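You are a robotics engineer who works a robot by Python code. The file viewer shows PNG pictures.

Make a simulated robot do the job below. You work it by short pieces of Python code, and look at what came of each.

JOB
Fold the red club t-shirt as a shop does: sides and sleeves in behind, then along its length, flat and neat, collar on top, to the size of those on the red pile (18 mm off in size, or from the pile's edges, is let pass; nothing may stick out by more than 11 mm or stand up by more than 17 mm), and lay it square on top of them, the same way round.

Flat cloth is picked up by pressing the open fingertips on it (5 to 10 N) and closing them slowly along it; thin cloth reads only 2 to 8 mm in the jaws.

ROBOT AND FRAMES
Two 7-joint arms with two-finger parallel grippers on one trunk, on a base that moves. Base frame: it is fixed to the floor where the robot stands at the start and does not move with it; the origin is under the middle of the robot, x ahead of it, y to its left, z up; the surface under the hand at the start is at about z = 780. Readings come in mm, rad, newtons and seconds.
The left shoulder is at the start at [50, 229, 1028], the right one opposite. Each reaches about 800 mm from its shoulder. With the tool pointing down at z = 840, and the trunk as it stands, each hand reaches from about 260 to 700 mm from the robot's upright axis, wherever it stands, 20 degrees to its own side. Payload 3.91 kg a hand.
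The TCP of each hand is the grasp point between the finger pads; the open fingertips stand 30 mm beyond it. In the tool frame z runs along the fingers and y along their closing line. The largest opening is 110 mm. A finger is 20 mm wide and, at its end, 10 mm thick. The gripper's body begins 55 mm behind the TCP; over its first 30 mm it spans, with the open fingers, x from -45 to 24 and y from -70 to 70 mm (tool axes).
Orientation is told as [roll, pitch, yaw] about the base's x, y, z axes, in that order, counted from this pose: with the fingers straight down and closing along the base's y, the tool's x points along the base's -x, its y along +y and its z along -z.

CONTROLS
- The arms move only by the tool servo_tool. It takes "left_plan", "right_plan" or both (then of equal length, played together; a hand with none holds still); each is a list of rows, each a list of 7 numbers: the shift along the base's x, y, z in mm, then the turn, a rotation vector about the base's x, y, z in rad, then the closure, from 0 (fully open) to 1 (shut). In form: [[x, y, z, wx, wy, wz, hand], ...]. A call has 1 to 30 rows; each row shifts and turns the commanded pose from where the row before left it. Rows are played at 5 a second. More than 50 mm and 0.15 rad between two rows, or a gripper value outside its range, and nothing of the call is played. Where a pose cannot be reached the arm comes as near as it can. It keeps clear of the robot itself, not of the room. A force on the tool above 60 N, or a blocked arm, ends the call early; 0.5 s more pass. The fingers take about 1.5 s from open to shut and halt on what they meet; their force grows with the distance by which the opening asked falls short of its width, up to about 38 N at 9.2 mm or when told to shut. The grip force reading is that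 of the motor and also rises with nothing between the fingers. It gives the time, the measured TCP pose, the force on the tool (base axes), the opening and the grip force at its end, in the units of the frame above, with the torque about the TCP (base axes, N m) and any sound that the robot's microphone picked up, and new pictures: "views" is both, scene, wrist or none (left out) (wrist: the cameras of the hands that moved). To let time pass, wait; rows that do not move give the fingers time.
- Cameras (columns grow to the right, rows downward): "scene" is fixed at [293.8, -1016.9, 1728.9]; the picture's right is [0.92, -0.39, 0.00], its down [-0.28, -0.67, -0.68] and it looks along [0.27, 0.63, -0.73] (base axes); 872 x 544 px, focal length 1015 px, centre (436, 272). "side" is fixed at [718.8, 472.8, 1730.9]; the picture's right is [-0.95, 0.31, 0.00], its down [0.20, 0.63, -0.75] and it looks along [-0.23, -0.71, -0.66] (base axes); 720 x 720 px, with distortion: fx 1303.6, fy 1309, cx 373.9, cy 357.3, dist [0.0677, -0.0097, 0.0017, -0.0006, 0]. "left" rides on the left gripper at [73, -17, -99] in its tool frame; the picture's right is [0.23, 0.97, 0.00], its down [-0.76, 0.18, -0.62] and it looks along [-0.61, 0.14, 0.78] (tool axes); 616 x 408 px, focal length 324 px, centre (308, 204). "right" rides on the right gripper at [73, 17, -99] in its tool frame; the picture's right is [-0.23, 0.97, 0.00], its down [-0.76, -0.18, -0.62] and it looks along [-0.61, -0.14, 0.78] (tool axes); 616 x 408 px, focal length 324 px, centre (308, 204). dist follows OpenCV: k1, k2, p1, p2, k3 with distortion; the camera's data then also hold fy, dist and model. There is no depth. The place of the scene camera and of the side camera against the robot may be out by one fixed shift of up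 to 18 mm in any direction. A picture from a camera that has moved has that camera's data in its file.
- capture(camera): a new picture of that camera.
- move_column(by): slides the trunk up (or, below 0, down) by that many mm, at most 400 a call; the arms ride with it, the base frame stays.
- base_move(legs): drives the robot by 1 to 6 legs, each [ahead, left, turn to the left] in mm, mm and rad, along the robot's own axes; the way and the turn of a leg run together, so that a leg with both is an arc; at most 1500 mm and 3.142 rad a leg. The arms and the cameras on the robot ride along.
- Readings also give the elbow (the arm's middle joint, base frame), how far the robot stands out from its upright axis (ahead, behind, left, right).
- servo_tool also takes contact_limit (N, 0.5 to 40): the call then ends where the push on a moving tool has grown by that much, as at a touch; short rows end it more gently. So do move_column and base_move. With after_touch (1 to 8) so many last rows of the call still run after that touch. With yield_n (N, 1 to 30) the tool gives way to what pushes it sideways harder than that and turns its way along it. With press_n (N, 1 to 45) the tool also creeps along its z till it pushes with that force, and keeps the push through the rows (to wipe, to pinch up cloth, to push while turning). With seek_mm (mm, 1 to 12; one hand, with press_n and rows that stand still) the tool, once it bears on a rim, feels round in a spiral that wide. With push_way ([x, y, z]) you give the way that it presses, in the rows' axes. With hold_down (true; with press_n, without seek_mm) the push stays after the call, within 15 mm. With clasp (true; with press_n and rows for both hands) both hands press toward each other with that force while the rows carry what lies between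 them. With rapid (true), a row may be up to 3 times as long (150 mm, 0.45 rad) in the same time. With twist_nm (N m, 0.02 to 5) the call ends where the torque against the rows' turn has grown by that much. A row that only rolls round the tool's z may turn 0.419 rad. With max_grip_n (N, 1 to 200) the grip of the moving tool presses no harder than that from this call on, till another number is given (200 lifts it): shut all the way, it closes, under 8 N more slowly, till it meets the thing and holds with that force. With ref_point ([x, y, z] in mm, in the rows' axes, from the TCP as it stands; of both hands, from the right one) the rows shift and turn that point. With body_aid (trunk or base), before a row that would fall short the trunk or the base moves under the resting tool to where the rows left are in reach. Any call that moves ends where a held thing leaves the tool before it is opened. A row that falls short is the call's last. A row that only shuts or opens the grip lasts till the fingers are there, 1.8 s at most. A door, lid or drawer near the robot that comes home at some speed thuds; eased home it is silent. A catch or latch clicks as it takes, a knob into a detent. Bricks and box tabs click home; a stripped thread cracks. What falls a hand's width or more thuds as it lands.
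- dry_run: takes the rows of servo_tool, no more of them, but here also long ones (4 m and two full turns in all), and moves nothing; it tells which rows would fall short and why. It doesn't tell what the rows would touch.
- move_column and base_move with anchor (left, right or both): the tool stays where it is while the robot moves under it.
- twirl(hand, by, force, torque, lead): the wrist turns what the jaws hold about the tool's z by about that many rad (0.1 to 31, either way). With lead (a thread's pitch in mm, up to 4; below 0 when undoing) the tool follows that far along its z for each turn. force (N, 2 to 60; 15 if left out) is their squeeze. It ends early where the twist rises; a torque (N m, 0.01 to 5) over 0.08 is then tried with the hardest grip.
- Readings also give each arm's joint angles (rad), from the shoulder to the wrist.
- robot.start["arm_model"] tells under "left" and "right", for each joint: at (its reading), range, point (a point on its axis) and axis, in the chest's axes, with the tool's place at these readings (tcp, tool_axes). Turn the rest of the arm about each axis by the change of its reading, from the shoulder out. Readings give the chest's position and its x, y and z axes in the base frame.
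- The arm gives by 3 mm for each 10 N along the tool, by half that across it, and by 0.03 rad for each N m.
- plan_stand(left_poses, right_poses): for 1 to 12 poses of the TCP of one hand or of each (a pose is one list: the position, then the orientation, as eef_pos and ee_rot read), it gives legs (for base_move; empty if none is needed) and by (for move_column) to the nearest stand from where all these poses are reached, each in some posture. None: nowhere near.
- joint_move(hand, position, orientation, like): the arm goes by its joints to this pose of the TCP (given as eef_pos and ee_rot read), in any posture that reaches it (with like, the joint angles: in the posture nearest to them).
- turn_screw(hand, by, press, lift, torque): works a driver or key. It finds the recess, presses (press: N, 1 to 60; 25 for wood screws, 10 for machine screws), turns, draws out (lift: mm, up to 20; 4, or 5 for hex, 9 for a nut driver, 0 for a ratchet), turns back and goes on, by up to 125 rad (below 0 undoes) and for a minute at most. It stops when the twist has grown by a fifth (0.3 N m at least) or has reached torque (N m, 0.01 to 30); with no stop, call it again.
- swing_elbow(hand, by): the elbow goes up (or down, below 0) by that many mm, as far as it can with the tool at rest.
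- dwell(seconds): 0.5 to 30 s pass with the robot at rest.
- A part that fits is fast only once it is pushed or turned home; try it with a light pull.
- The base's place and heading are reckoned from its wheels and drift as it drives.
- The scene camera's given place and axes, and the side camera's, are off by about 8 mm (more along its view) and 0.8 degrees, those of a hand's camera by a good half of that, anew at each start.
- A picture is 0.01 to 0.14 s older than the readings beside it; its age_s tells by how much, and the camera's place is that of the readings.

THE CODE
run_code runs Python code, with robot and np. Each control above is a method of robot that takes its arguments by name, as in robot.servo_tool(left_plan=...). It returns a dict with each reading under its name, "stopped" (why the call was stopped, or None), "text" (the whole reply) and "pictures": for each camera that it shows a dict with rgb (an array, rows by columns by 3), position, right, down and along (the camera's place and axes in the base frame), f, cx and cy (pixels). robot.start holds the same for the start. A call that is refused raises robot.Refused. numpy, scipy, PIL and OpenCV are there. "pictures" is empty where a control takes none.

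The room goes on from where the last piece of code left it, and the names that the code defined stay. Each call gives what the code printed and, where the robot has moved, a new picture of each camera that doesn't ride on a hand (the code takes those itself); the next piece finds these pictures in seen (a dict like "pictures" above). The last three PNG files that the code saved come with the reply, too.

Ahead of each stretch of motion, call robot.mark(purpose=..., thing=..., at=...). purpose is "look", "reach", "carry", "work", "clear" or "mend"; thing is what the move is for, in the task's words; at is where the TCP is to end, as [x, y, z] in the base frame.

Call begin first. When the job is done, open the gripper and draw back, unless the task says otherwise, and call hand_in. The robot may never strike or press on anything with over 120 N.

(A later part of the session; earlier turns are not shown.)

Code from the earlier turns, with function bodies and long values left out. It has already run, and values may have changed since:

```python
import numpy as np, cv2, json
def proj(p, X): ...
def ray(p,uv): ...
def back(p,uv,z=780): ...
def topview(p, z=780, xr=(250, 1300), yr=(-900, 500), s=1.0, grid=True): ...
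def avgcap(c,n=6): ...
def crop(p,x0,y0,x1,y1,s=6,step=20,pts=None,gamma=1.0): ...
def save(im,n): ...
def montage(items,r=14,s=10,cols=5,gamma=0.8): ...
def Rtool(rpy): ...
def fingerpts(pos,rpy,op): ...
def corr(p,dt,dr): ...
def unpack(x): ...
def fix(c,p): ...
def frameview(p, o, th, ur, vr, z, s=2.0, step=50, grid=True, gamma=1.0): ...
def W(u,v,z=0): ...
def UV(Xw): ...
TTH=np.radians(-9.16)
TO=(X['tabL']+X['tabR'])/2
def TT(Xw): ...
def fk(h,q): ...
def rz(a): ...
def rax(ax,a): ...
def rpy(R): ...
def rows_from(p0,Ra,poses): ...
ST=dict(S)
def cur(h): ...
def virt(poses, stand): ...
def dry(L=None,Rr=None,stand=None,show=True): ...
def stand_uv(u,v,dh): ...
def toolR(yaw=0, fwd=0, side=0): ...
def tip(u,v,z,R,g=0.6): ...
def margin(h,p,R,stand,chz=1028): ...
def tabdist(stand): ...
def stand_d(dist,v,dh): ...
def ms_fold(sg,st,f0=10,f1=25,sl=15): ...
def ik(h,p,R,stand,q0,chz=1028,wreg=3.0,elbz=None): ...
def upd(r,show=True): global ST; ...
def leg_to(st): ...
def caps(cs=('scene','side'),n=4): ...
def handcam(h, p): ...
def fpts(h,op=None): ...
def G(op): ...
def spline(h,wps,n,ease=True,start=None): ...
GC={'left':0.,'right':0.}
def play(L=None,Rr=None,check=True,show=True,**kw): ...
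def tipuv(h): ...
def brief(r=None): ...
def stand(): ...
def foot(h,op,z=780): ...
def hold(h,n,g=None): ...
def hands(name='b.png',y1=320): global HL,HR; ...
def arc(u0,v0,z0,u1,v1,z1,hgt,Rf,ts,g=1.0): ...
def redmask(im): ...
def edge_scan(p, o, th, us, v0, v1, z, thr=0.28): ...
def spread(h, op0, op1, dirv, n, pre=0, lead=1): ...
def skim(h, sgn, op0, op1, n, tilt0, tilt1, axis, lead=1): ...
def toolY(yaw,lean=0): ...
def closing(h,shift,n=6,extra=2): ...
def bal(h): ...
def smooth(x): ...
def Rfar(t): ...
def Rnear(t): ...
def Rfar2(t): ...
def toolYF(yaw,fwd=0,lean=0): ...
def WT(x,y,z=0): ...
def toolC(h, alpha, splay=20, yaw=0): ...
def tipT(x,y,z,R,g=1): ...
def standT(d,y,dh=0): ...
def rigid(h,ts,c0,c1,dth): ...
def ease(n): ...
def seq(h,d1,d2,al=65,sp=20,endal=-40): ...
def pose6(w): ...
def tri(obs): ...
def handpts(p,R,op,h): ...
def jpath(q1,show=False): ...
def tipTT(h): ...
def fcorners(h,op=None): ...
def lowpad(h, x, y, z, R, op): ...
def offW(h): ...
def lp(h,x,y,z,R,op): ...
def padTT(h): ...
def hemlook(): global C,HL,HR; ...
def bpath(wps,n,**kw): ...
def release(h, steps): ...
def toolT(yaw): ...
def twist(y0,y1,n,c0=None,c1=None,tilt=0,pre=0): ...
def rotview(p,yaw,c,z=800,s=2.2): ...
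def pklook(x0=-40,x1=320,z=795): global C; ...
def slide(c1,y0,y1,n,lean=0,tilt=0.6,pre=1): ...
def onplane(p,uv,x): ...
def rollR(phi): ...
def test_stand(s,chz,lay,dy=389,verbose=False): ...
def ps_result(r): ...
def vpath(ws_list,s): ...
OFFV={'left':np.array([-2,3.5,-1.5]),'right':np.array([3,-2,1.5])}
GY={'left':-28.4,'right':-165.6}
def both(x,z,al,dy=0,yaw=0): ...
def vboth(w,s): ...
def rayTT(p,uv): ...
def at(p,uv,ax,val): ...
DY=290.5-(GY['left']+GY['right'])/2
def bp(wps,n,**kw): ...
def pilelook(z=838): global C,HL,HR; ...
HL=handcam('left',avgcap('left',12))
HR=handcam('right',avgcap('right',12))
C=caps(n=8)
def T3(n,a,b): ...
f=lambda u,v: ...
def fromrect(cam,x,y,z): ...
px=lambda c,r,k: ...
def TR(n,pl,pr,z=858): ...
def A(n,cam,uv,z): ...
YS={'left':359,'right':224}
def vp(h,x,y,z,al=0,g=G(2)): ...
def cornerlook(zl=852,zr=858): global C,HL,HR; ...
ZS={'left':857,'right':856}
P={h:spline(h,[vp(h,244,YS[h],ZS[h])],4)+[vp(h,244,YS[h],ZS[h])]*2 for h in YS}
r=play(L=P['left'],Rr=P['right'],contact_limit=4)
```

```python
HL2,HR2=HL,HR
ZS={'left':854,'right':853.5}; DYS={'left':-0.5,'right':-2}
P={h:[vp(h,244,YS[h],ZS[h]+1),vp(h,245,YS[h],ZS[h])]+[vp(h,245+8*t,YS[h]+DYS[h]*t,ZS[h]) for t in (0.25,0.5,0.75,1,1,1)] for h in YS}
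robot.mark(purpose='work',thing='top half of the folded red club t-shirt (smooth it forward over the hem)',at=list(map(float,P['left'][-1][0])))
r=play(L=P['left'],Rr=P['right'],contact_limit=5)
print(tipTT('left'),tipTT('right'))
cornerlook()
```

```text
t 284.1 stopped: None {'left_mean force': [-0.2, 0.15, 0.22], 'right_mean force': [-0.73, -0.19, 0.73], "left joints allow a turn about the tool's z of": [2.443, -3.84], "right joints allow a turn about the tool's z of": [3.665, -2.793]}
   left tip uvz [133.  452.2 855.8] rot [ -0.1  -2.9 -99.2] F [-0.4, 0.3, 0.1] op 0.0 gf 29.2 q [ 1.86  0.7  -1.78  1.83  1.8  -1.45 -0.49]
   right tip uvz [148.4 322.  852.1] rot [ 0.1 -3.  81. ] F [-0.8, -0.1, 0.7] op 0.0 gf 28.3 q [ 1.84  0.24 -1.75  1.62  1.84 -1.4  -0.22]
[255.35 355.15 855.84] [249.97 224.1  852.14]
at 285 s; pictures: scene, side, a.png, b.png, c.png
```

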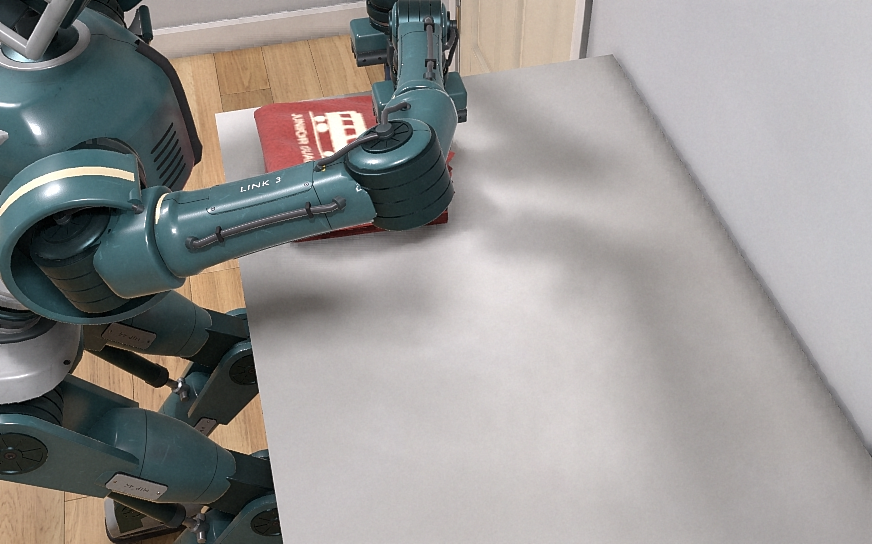

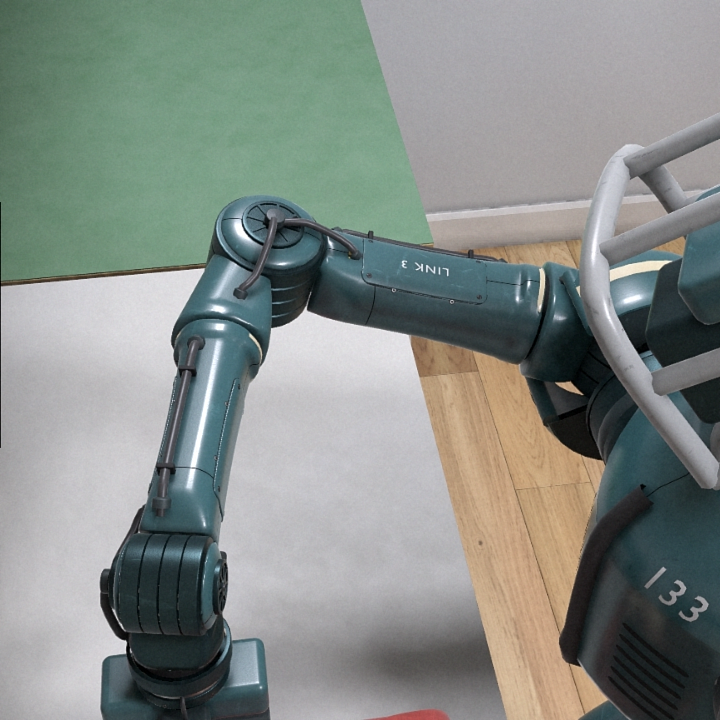

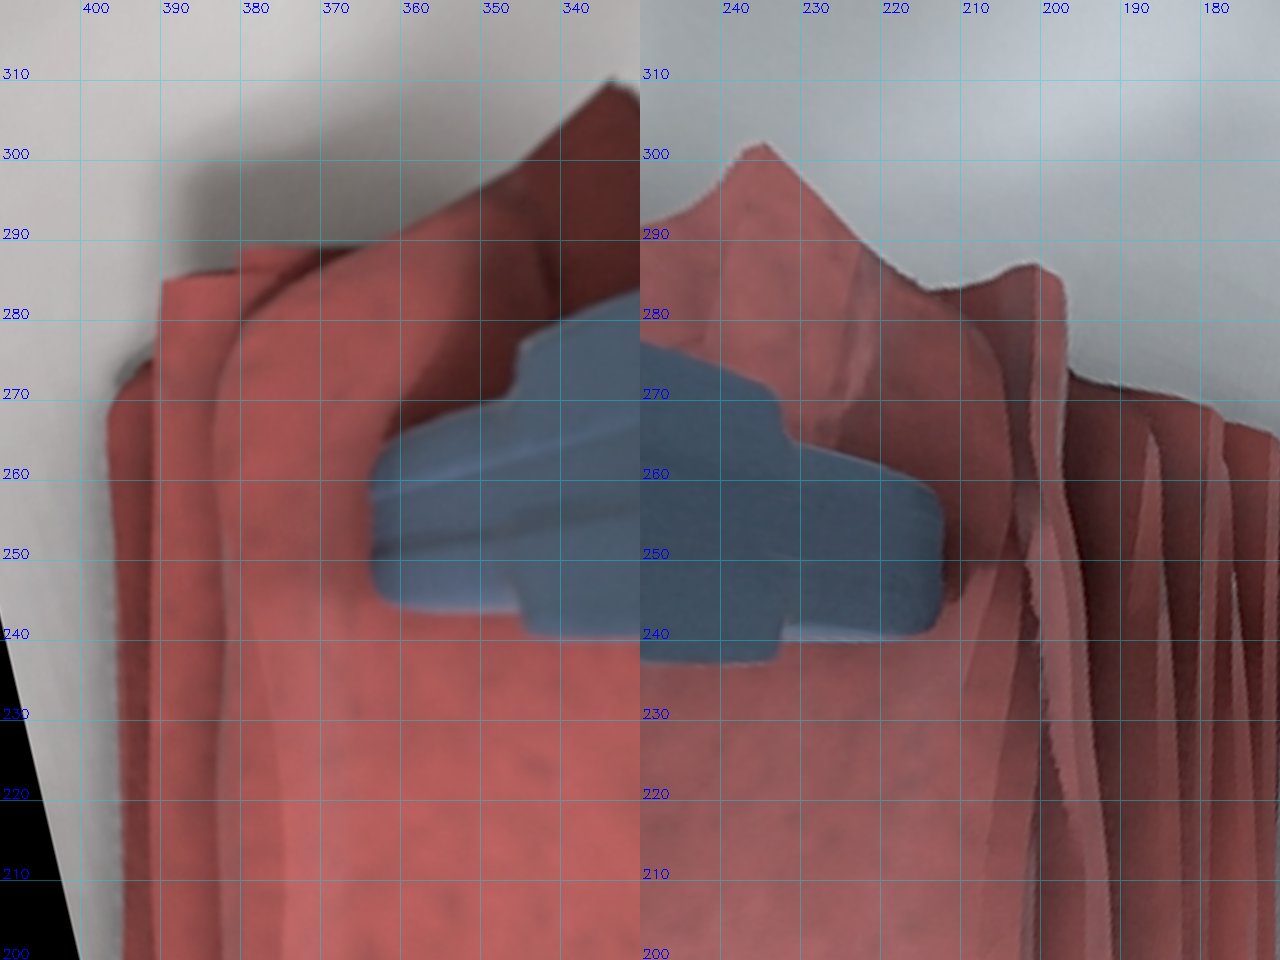

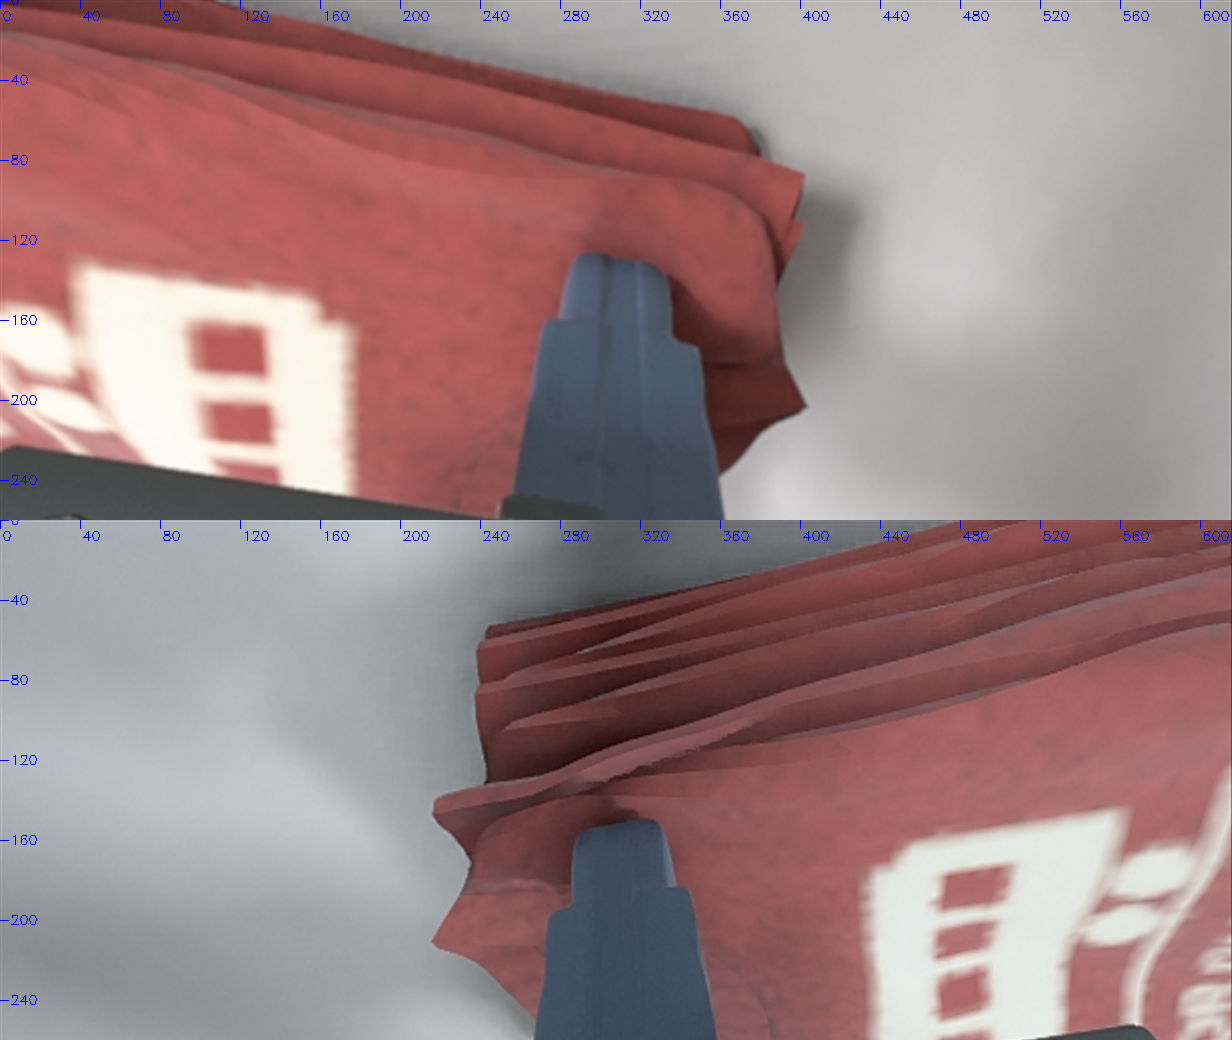

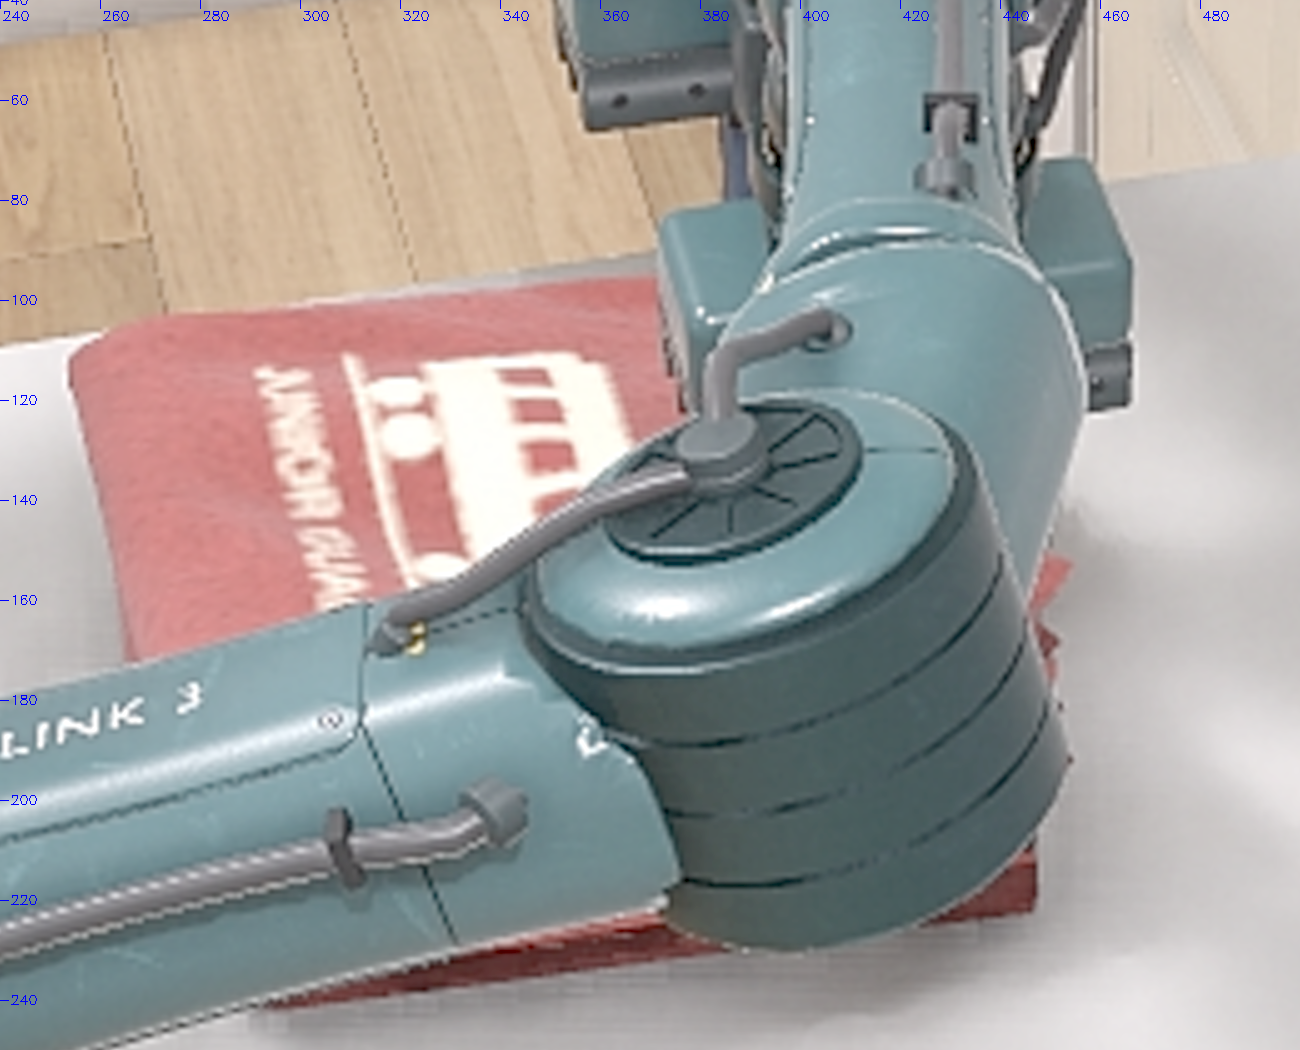

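```python
HL3,HR3=HL,HR
ZS={'left':851.5,'right':851.5}; Y1={'left':358.5,'right':222}; DYS={'left':0,'right':-1.5}
P={h:[vp(h,253.5,Y1[h],ZS[h])]+[vp(h,253.5+7.5*t,Y1[h]+DYS[h]*t,ZS[h]) for t in (0.25,0.5,0.75,1,1,1)] for h in YS}
robot.mark(purpose='work',thing='top half of the folded red club t-shirt (smooth it forward over the hem)',at=list(map(float,P['left'][-1][0])))
r=play(L=P['left'],Rr=P['right'],contact_limit=5)
print(tipTT('left'),tipTT('right'))
cornerlook()
```

```text
t 286.9 stopped: None {'left_mean force': [-1.14, 0.24, 0.72], 'right_mean force': [-1.08, 0.08, 1.41], "left joints allow a turn about the tool's z of": [2.443, -3.84], "right joints allow a turn about the tool's z of": [3.665, -2.793]}
   left tip uvz [140.9 453.3 853.2] rot [ -0.1  -2.9 -99.3] F [-1.0, 0.5, 0.7] op 0.0 gf 29.6 q [ 1.87  0.68 -1.8   1.8   1.81 -1.44 -0.51]
   right tip uvz [156.9 320.9 849.9] rot [ 0.1 -3.  80.5] F [-0.9, 0.0, 1.3] op 0.0 gf 28.4 q [ 1.83  0.24 -1.76  1.59  1.84 -1.4  -0.24]
[263.27 355.01 853.24] [258.23 221.76 849.94]
at 287 s; pictures: scene, side, a.png, b.png, c.png
```

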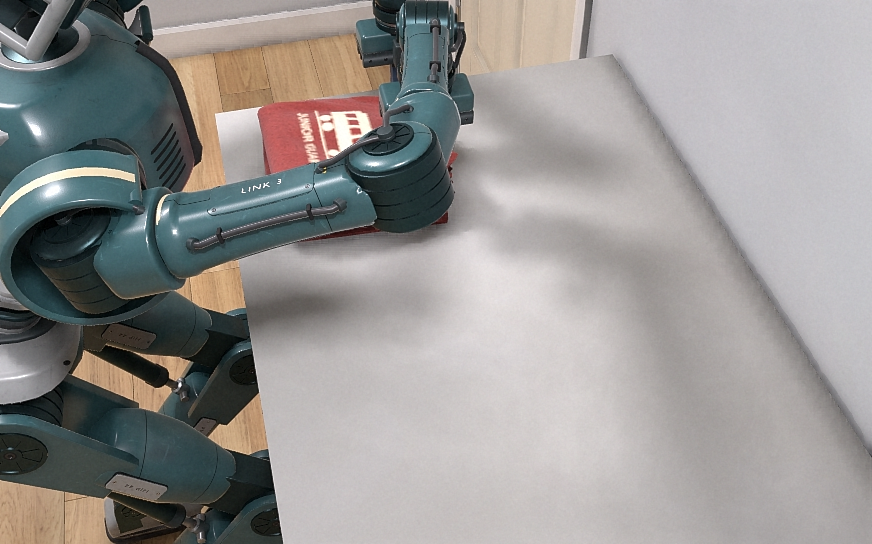

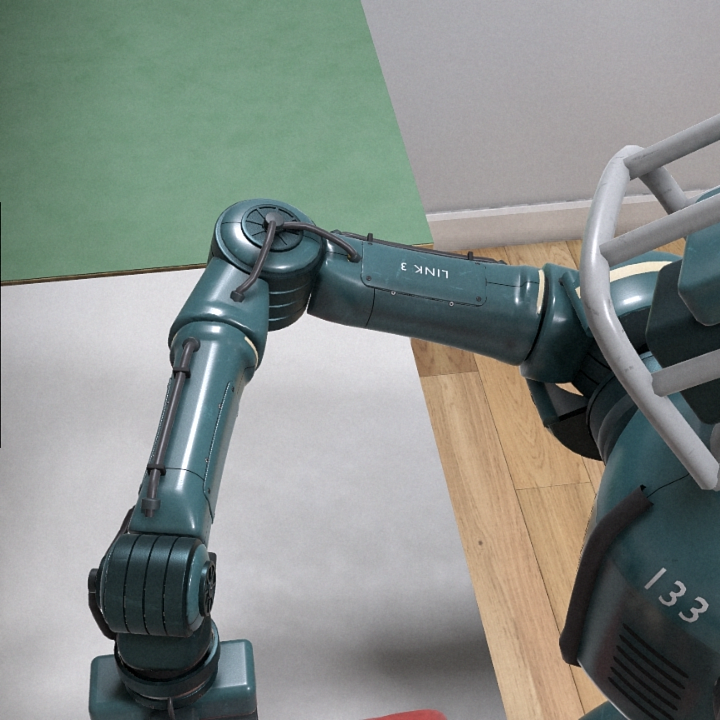

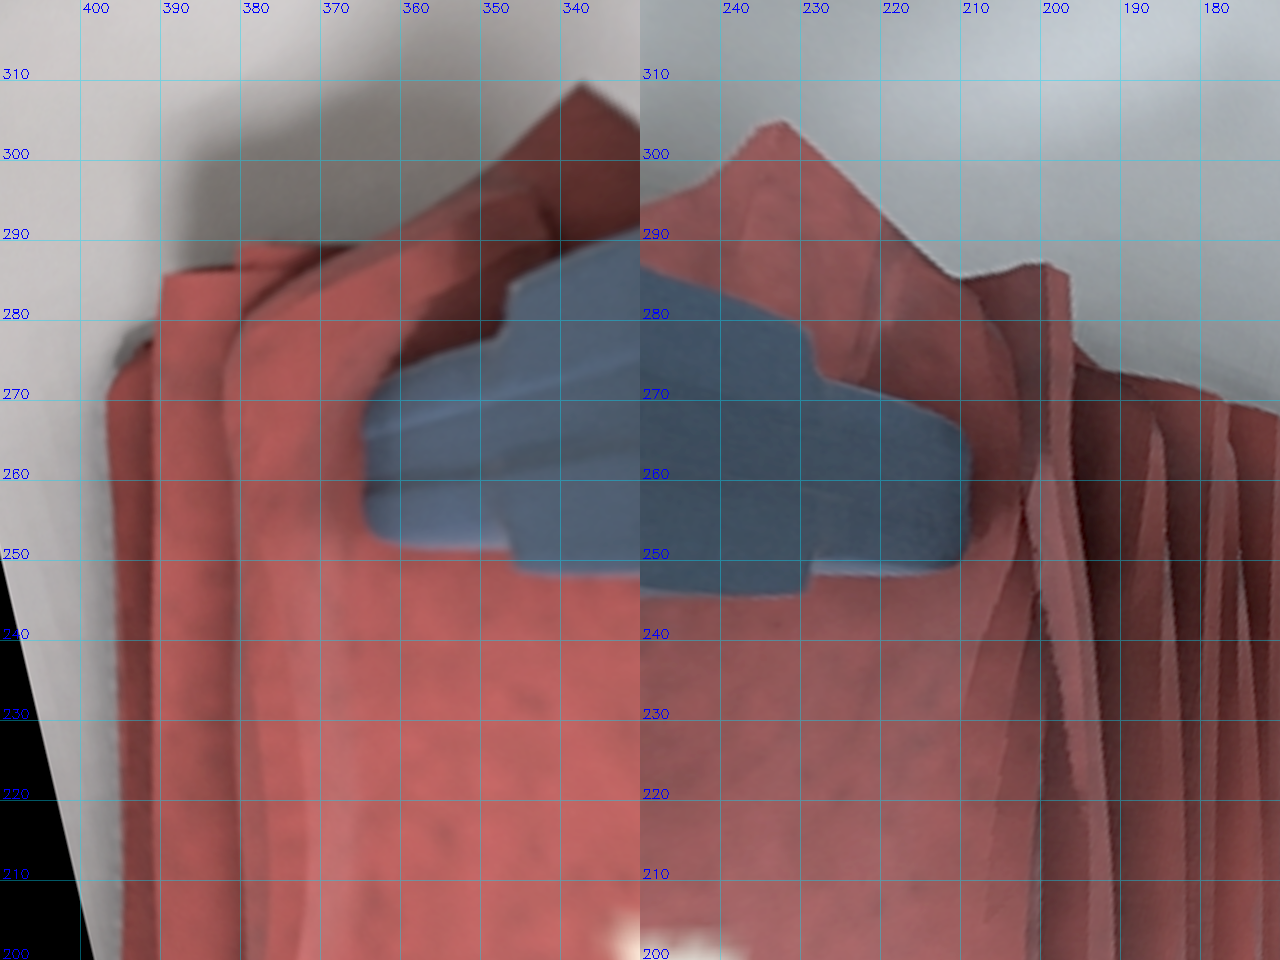

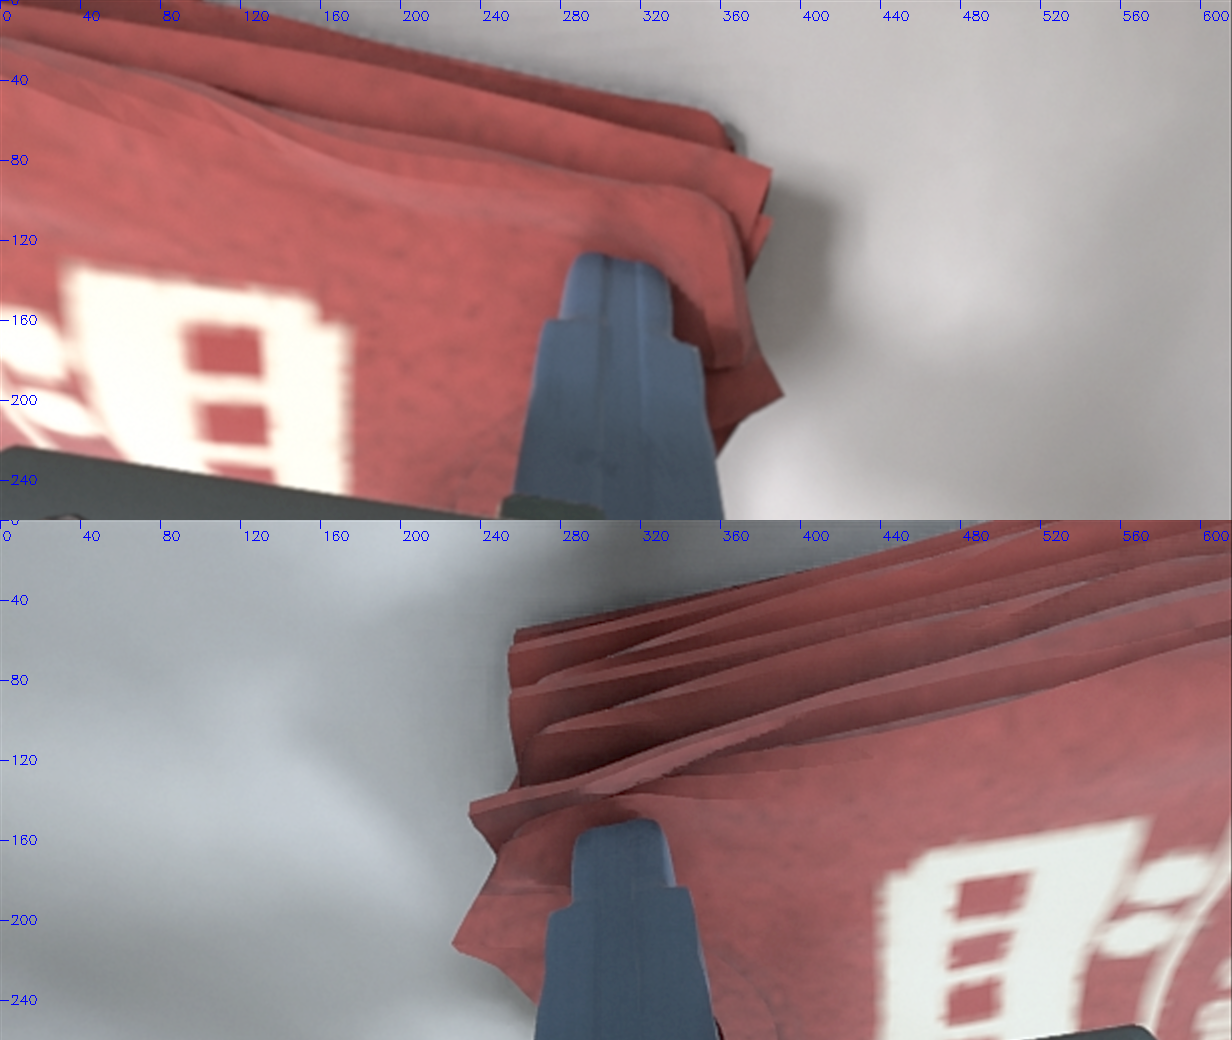

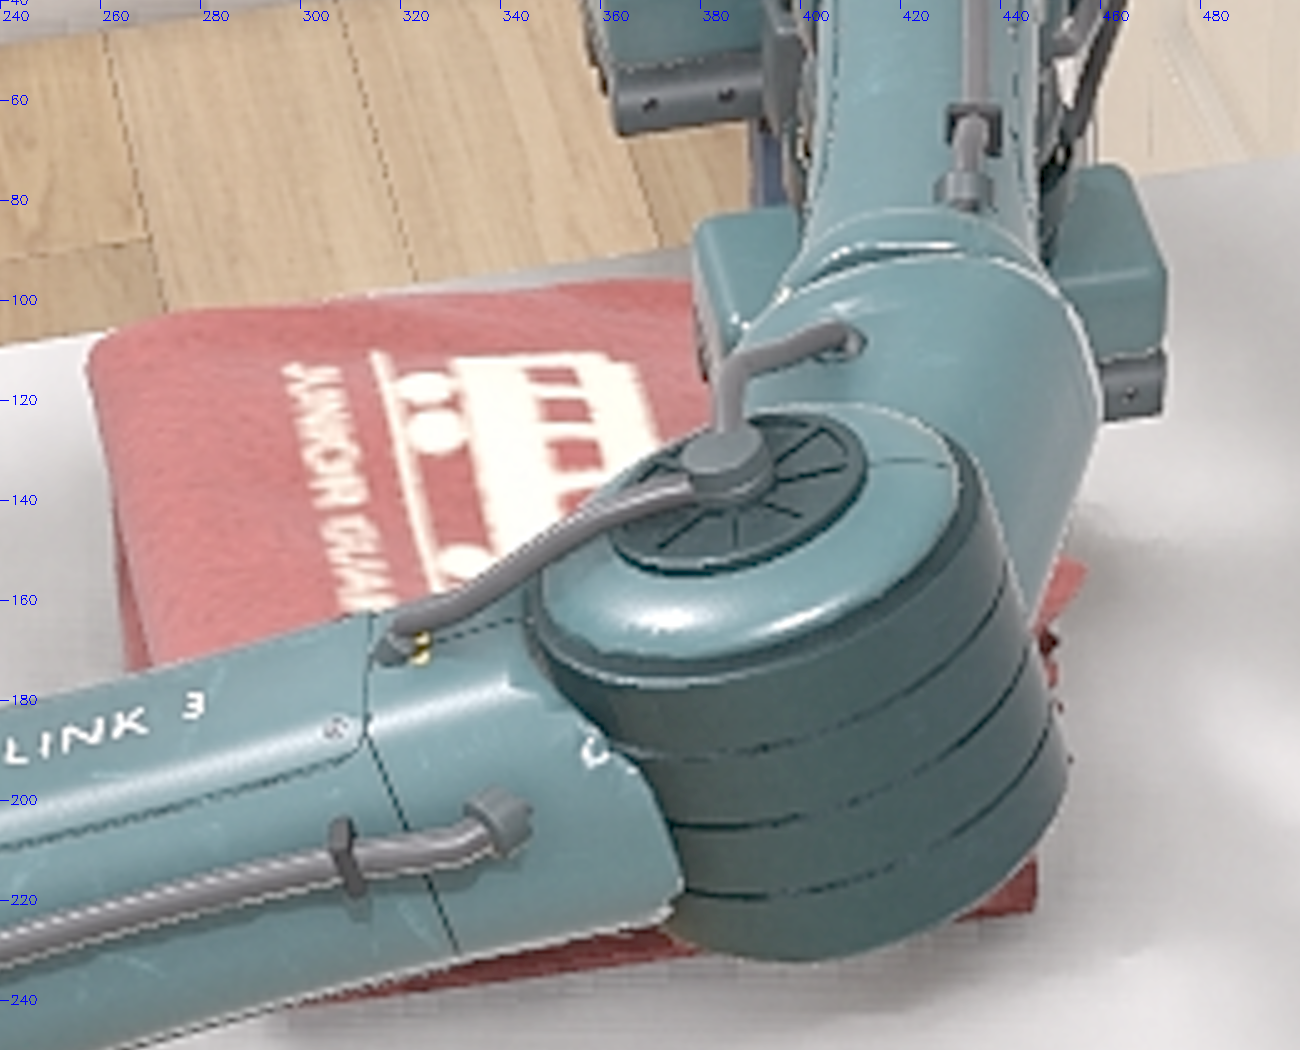

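```python
HL4,HR4=HL,HR
P={h:spline(h,[vp(h,262,{'left':358.5,'right':220.5}[h],860),vp(h,262,{'left':358.5,'right':220.5}[h],884)],5) for h in YS}
robot.mark(purpose='clear',thing='folded red club t-shirt',at=list(map(float,P['left'][-1][0])))
r=play(L=P['left'],Rr=P['right'])
print(tipTT('left'),tipTT('right'))
cornerlook()
```

```text
t 289.0 stopped: None {"left joints allow a turn about the tool's z of": [2.443, -3.84], "right joints allow a turn about the tool's z of": [3.665, -2.793]}
   left tip uvz [141.7 453.8 885. ] rot [  0.3  -3.  -98.8] F [0.1, 0.1, -0.6] op 0.0 gf 29.8 q [ 1.91  0.68 -1.76  1.78  1.85 -1.49 -0.51]
   right tip uvz [157.7 321.9 882.3] rot [ 0.1 -2.9 81. ] F [-0.4, -0.1, 0.2] op 0.0 gf 28.5 q [ 1.88  0.24 -1.72  1.57  1.89 -1.45 -0.26]
[264.14 355.39 885.04] [259.19 222.59 882.34]
at 289 s; pictures: scene, side, a.png, b.png, c.png
```

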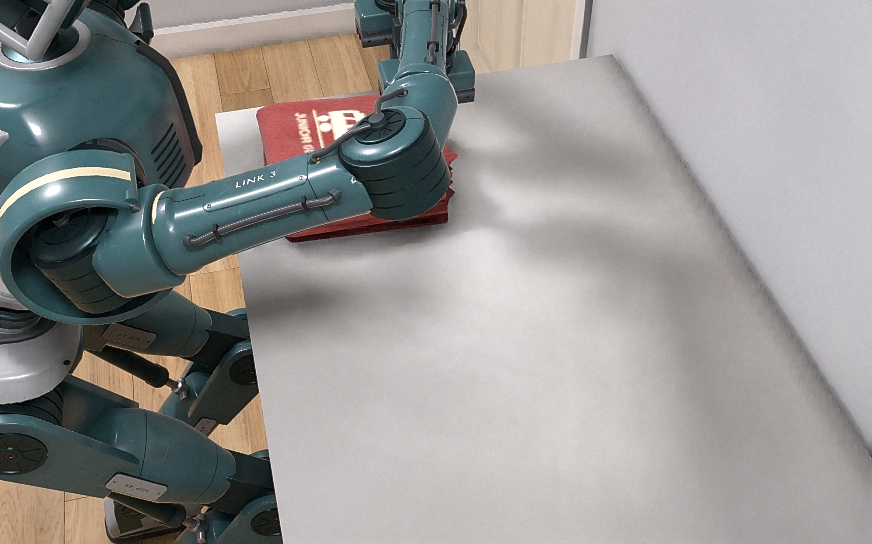

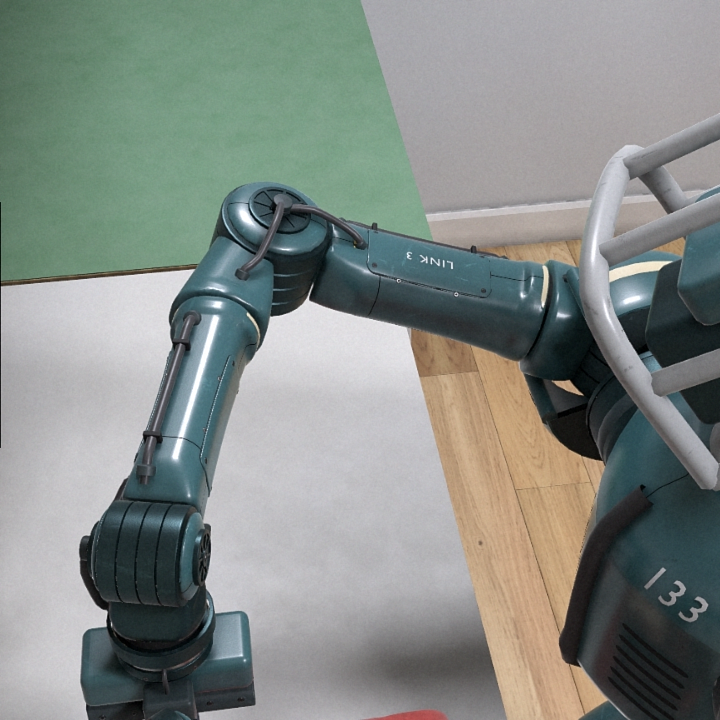

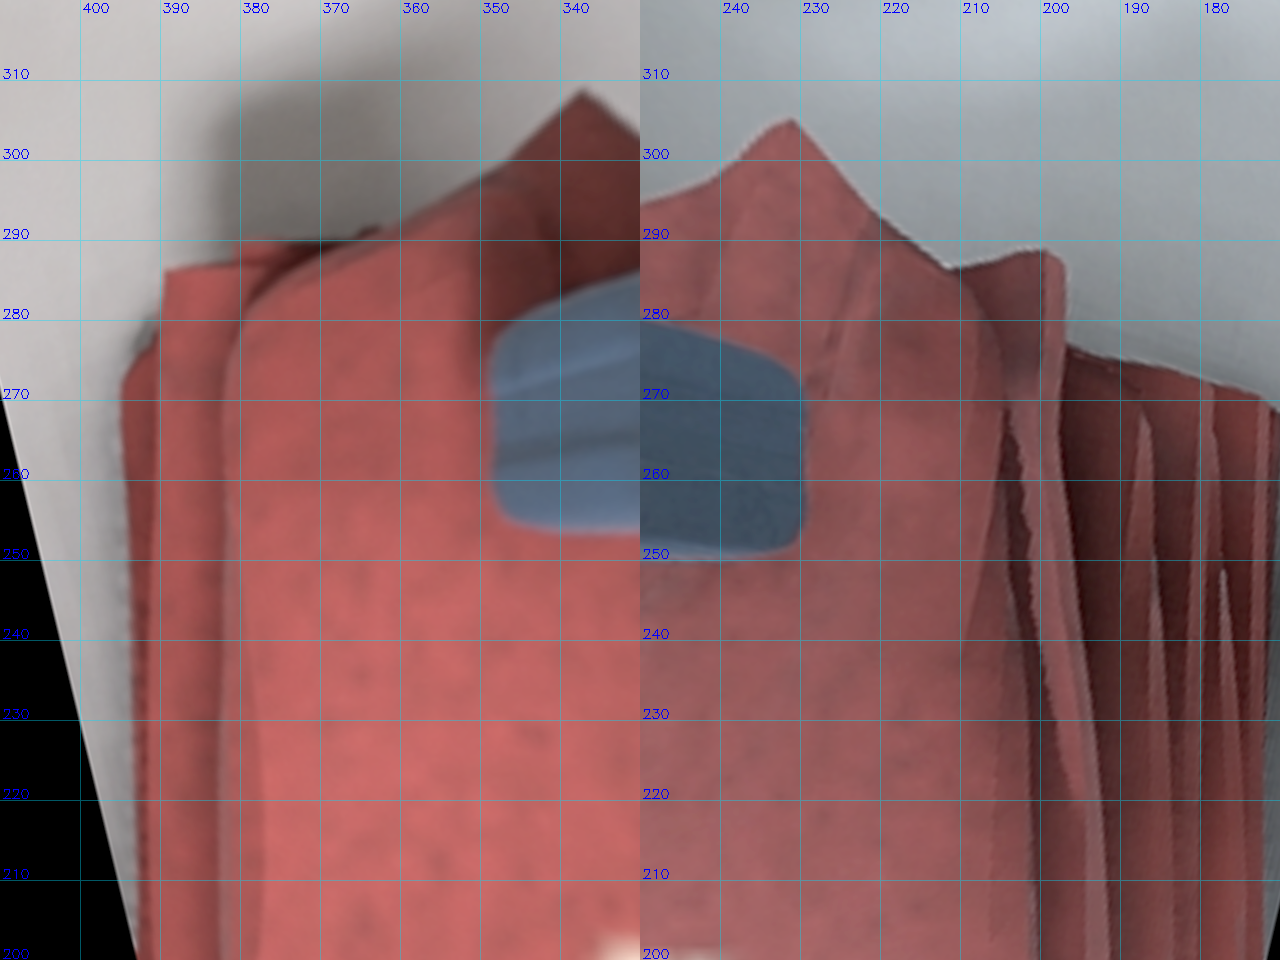

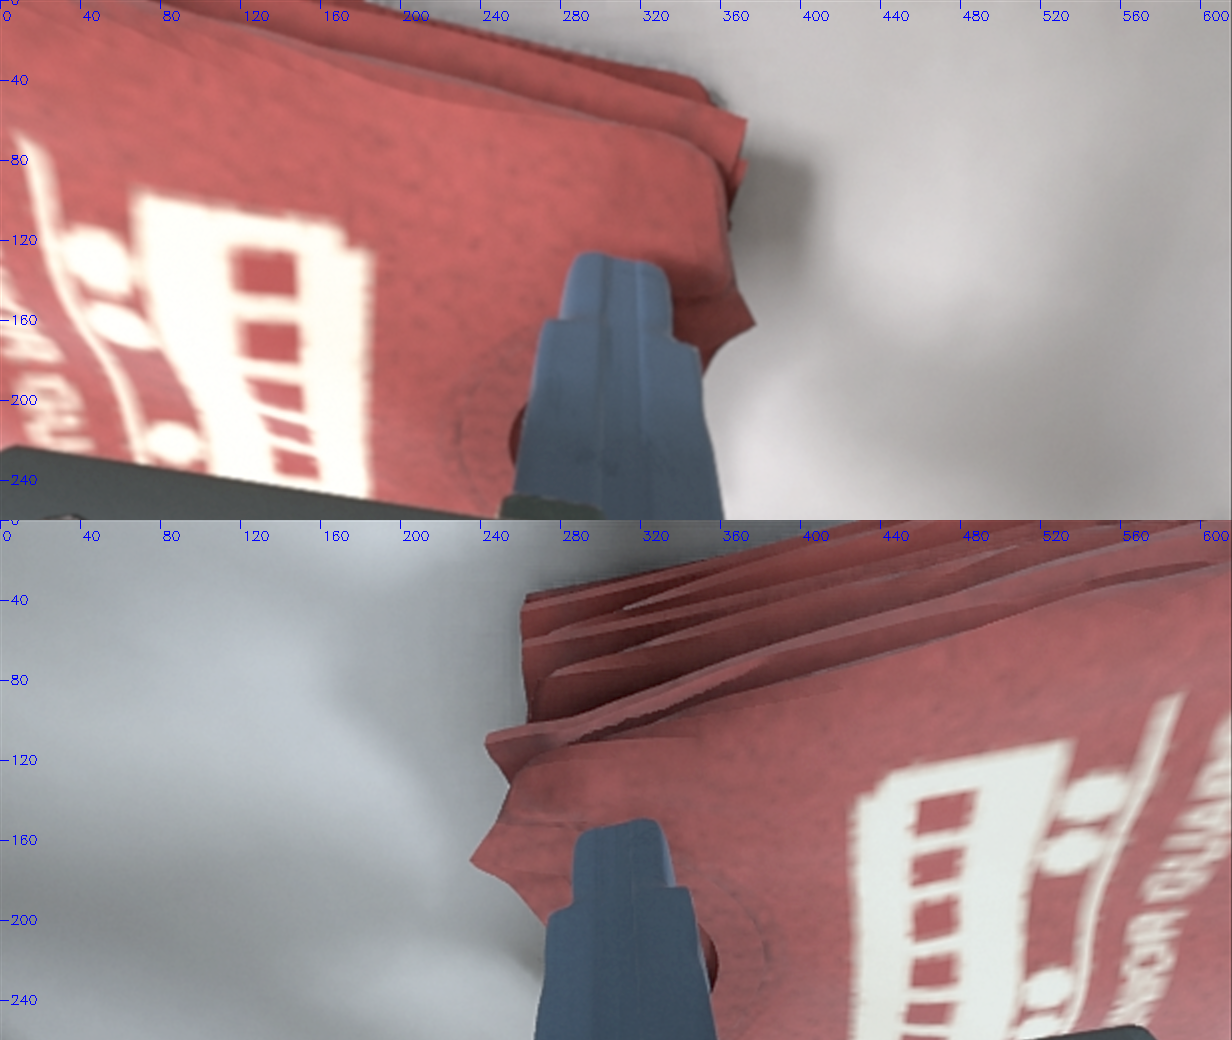

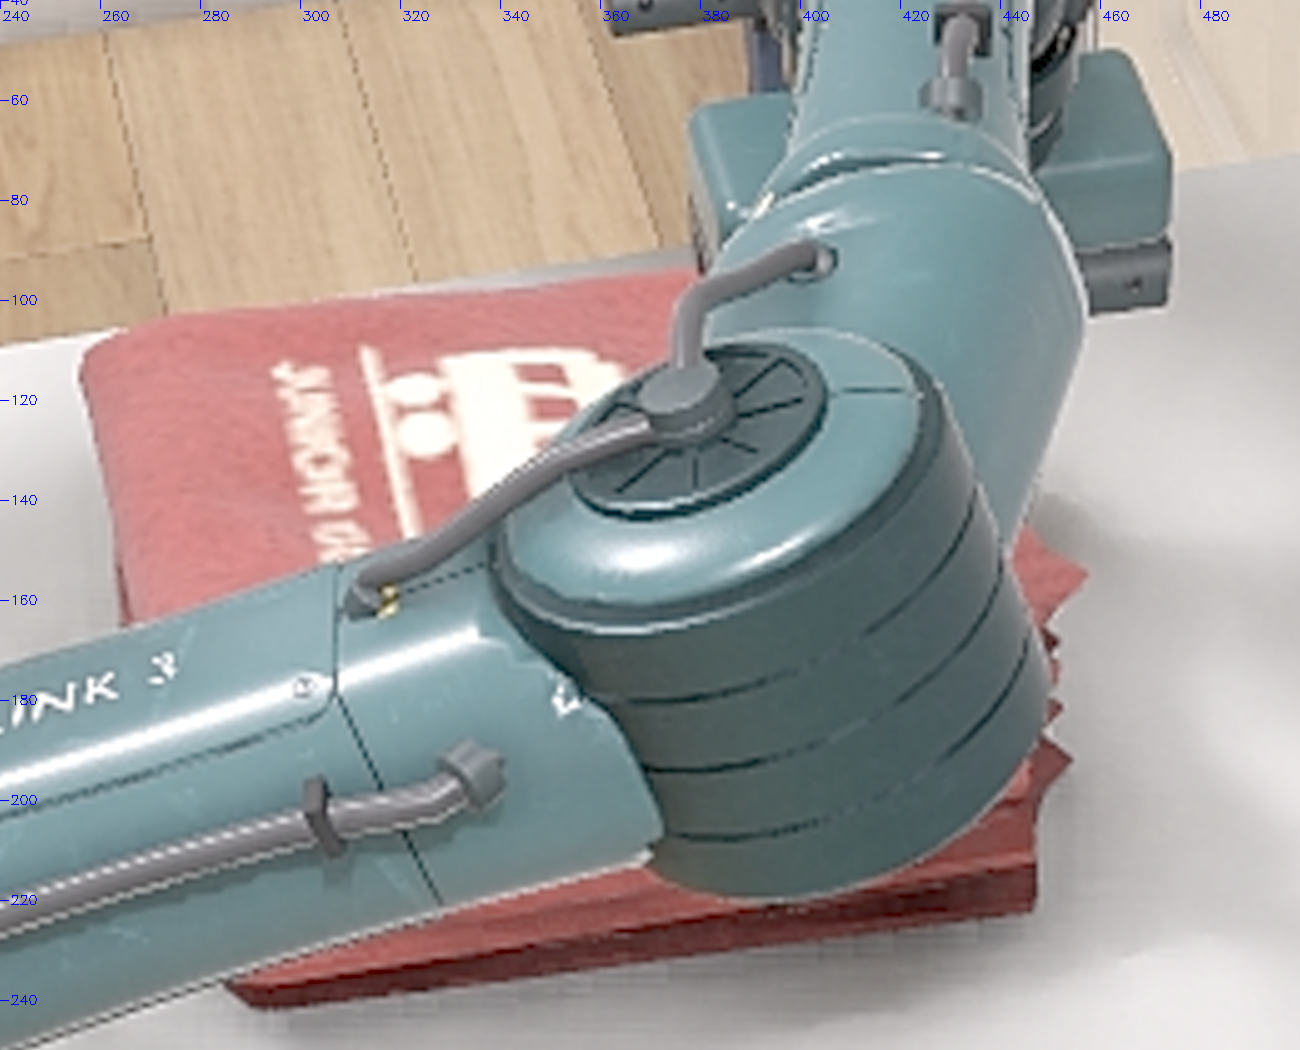

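```python
HL5,HR5=HL,HR
Y2={'left':360,'right':220}
P={h:spline(h,[vp(h,272,Y2[h],935,-4,G(70))],7) for h in YS}
robot.mark(purpose='clear',thing='folded red club t-shirt',at=list(map(float,P['left'][-1][0])))
r=play(L=P['left'],Rr=P['right'])
print(tipTT('left'),tipTT('right'))
HL=handcam('left',avgcap('left',12)); HR=handcam('right',avgcap('right',12)); C=caps(n=8)
print(TT(HL['position']),TT(HR['position']))
save(np.vstack([crop(HL,0,0,616,300,2,40,gamma=0.8),crop(HR,0,0,616,300,2,40,gamma=0.7)]),'a.png')
save(np.hstack([frameview(p_,TO,TTH,(20,320),(170,410),858,3.2,20,gamma=0.8) for p_ in(HL,HR)]),'b.png')
save(np.vstack([np.hstack([frameview(p_,TO,TTH,(255,320),(330,410),854,8,10,gamma=0.8),frameview(p_,TO,TTH,(255,320),(170,250),858,8,10,gamma=0.7)]) for p_ in (HL,HR)]),'c.png')
```

```text
t 290.9 stopped: None {"left joints allow a turn about the tool's z of": [2.443, -4.014], "right joints allow a turn about the tool's z of": [3.84, -2.618]}
   left tip uvz [151.3 456.3 936. ] rot [ -3.9  -3.1 -99.1] F [-0.2, 0.0, -0.6] op 69.8 gf 0.0 q [ 1.98  0.62 -1.73  1.61  1.99 -1.64 -0.61]
   right tip uvz [166.6 323.5 933.1] rot [ 3.8 -3.1 80.6] F [-0.2, -0.1, 0.4] op 70.4 gf 0.2 q [ 1.92  0.21 -1.65  1.41  1.99 -1.6  -0.35]
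[274.05 356.27 936.01] [268.21 222.73 933.11]
[ 268.14  431.67 1058.7 ] [ 262.43  136.75 1059.17]
at 291 s; pictures: scene, side, a.png, b.png, c.png
```

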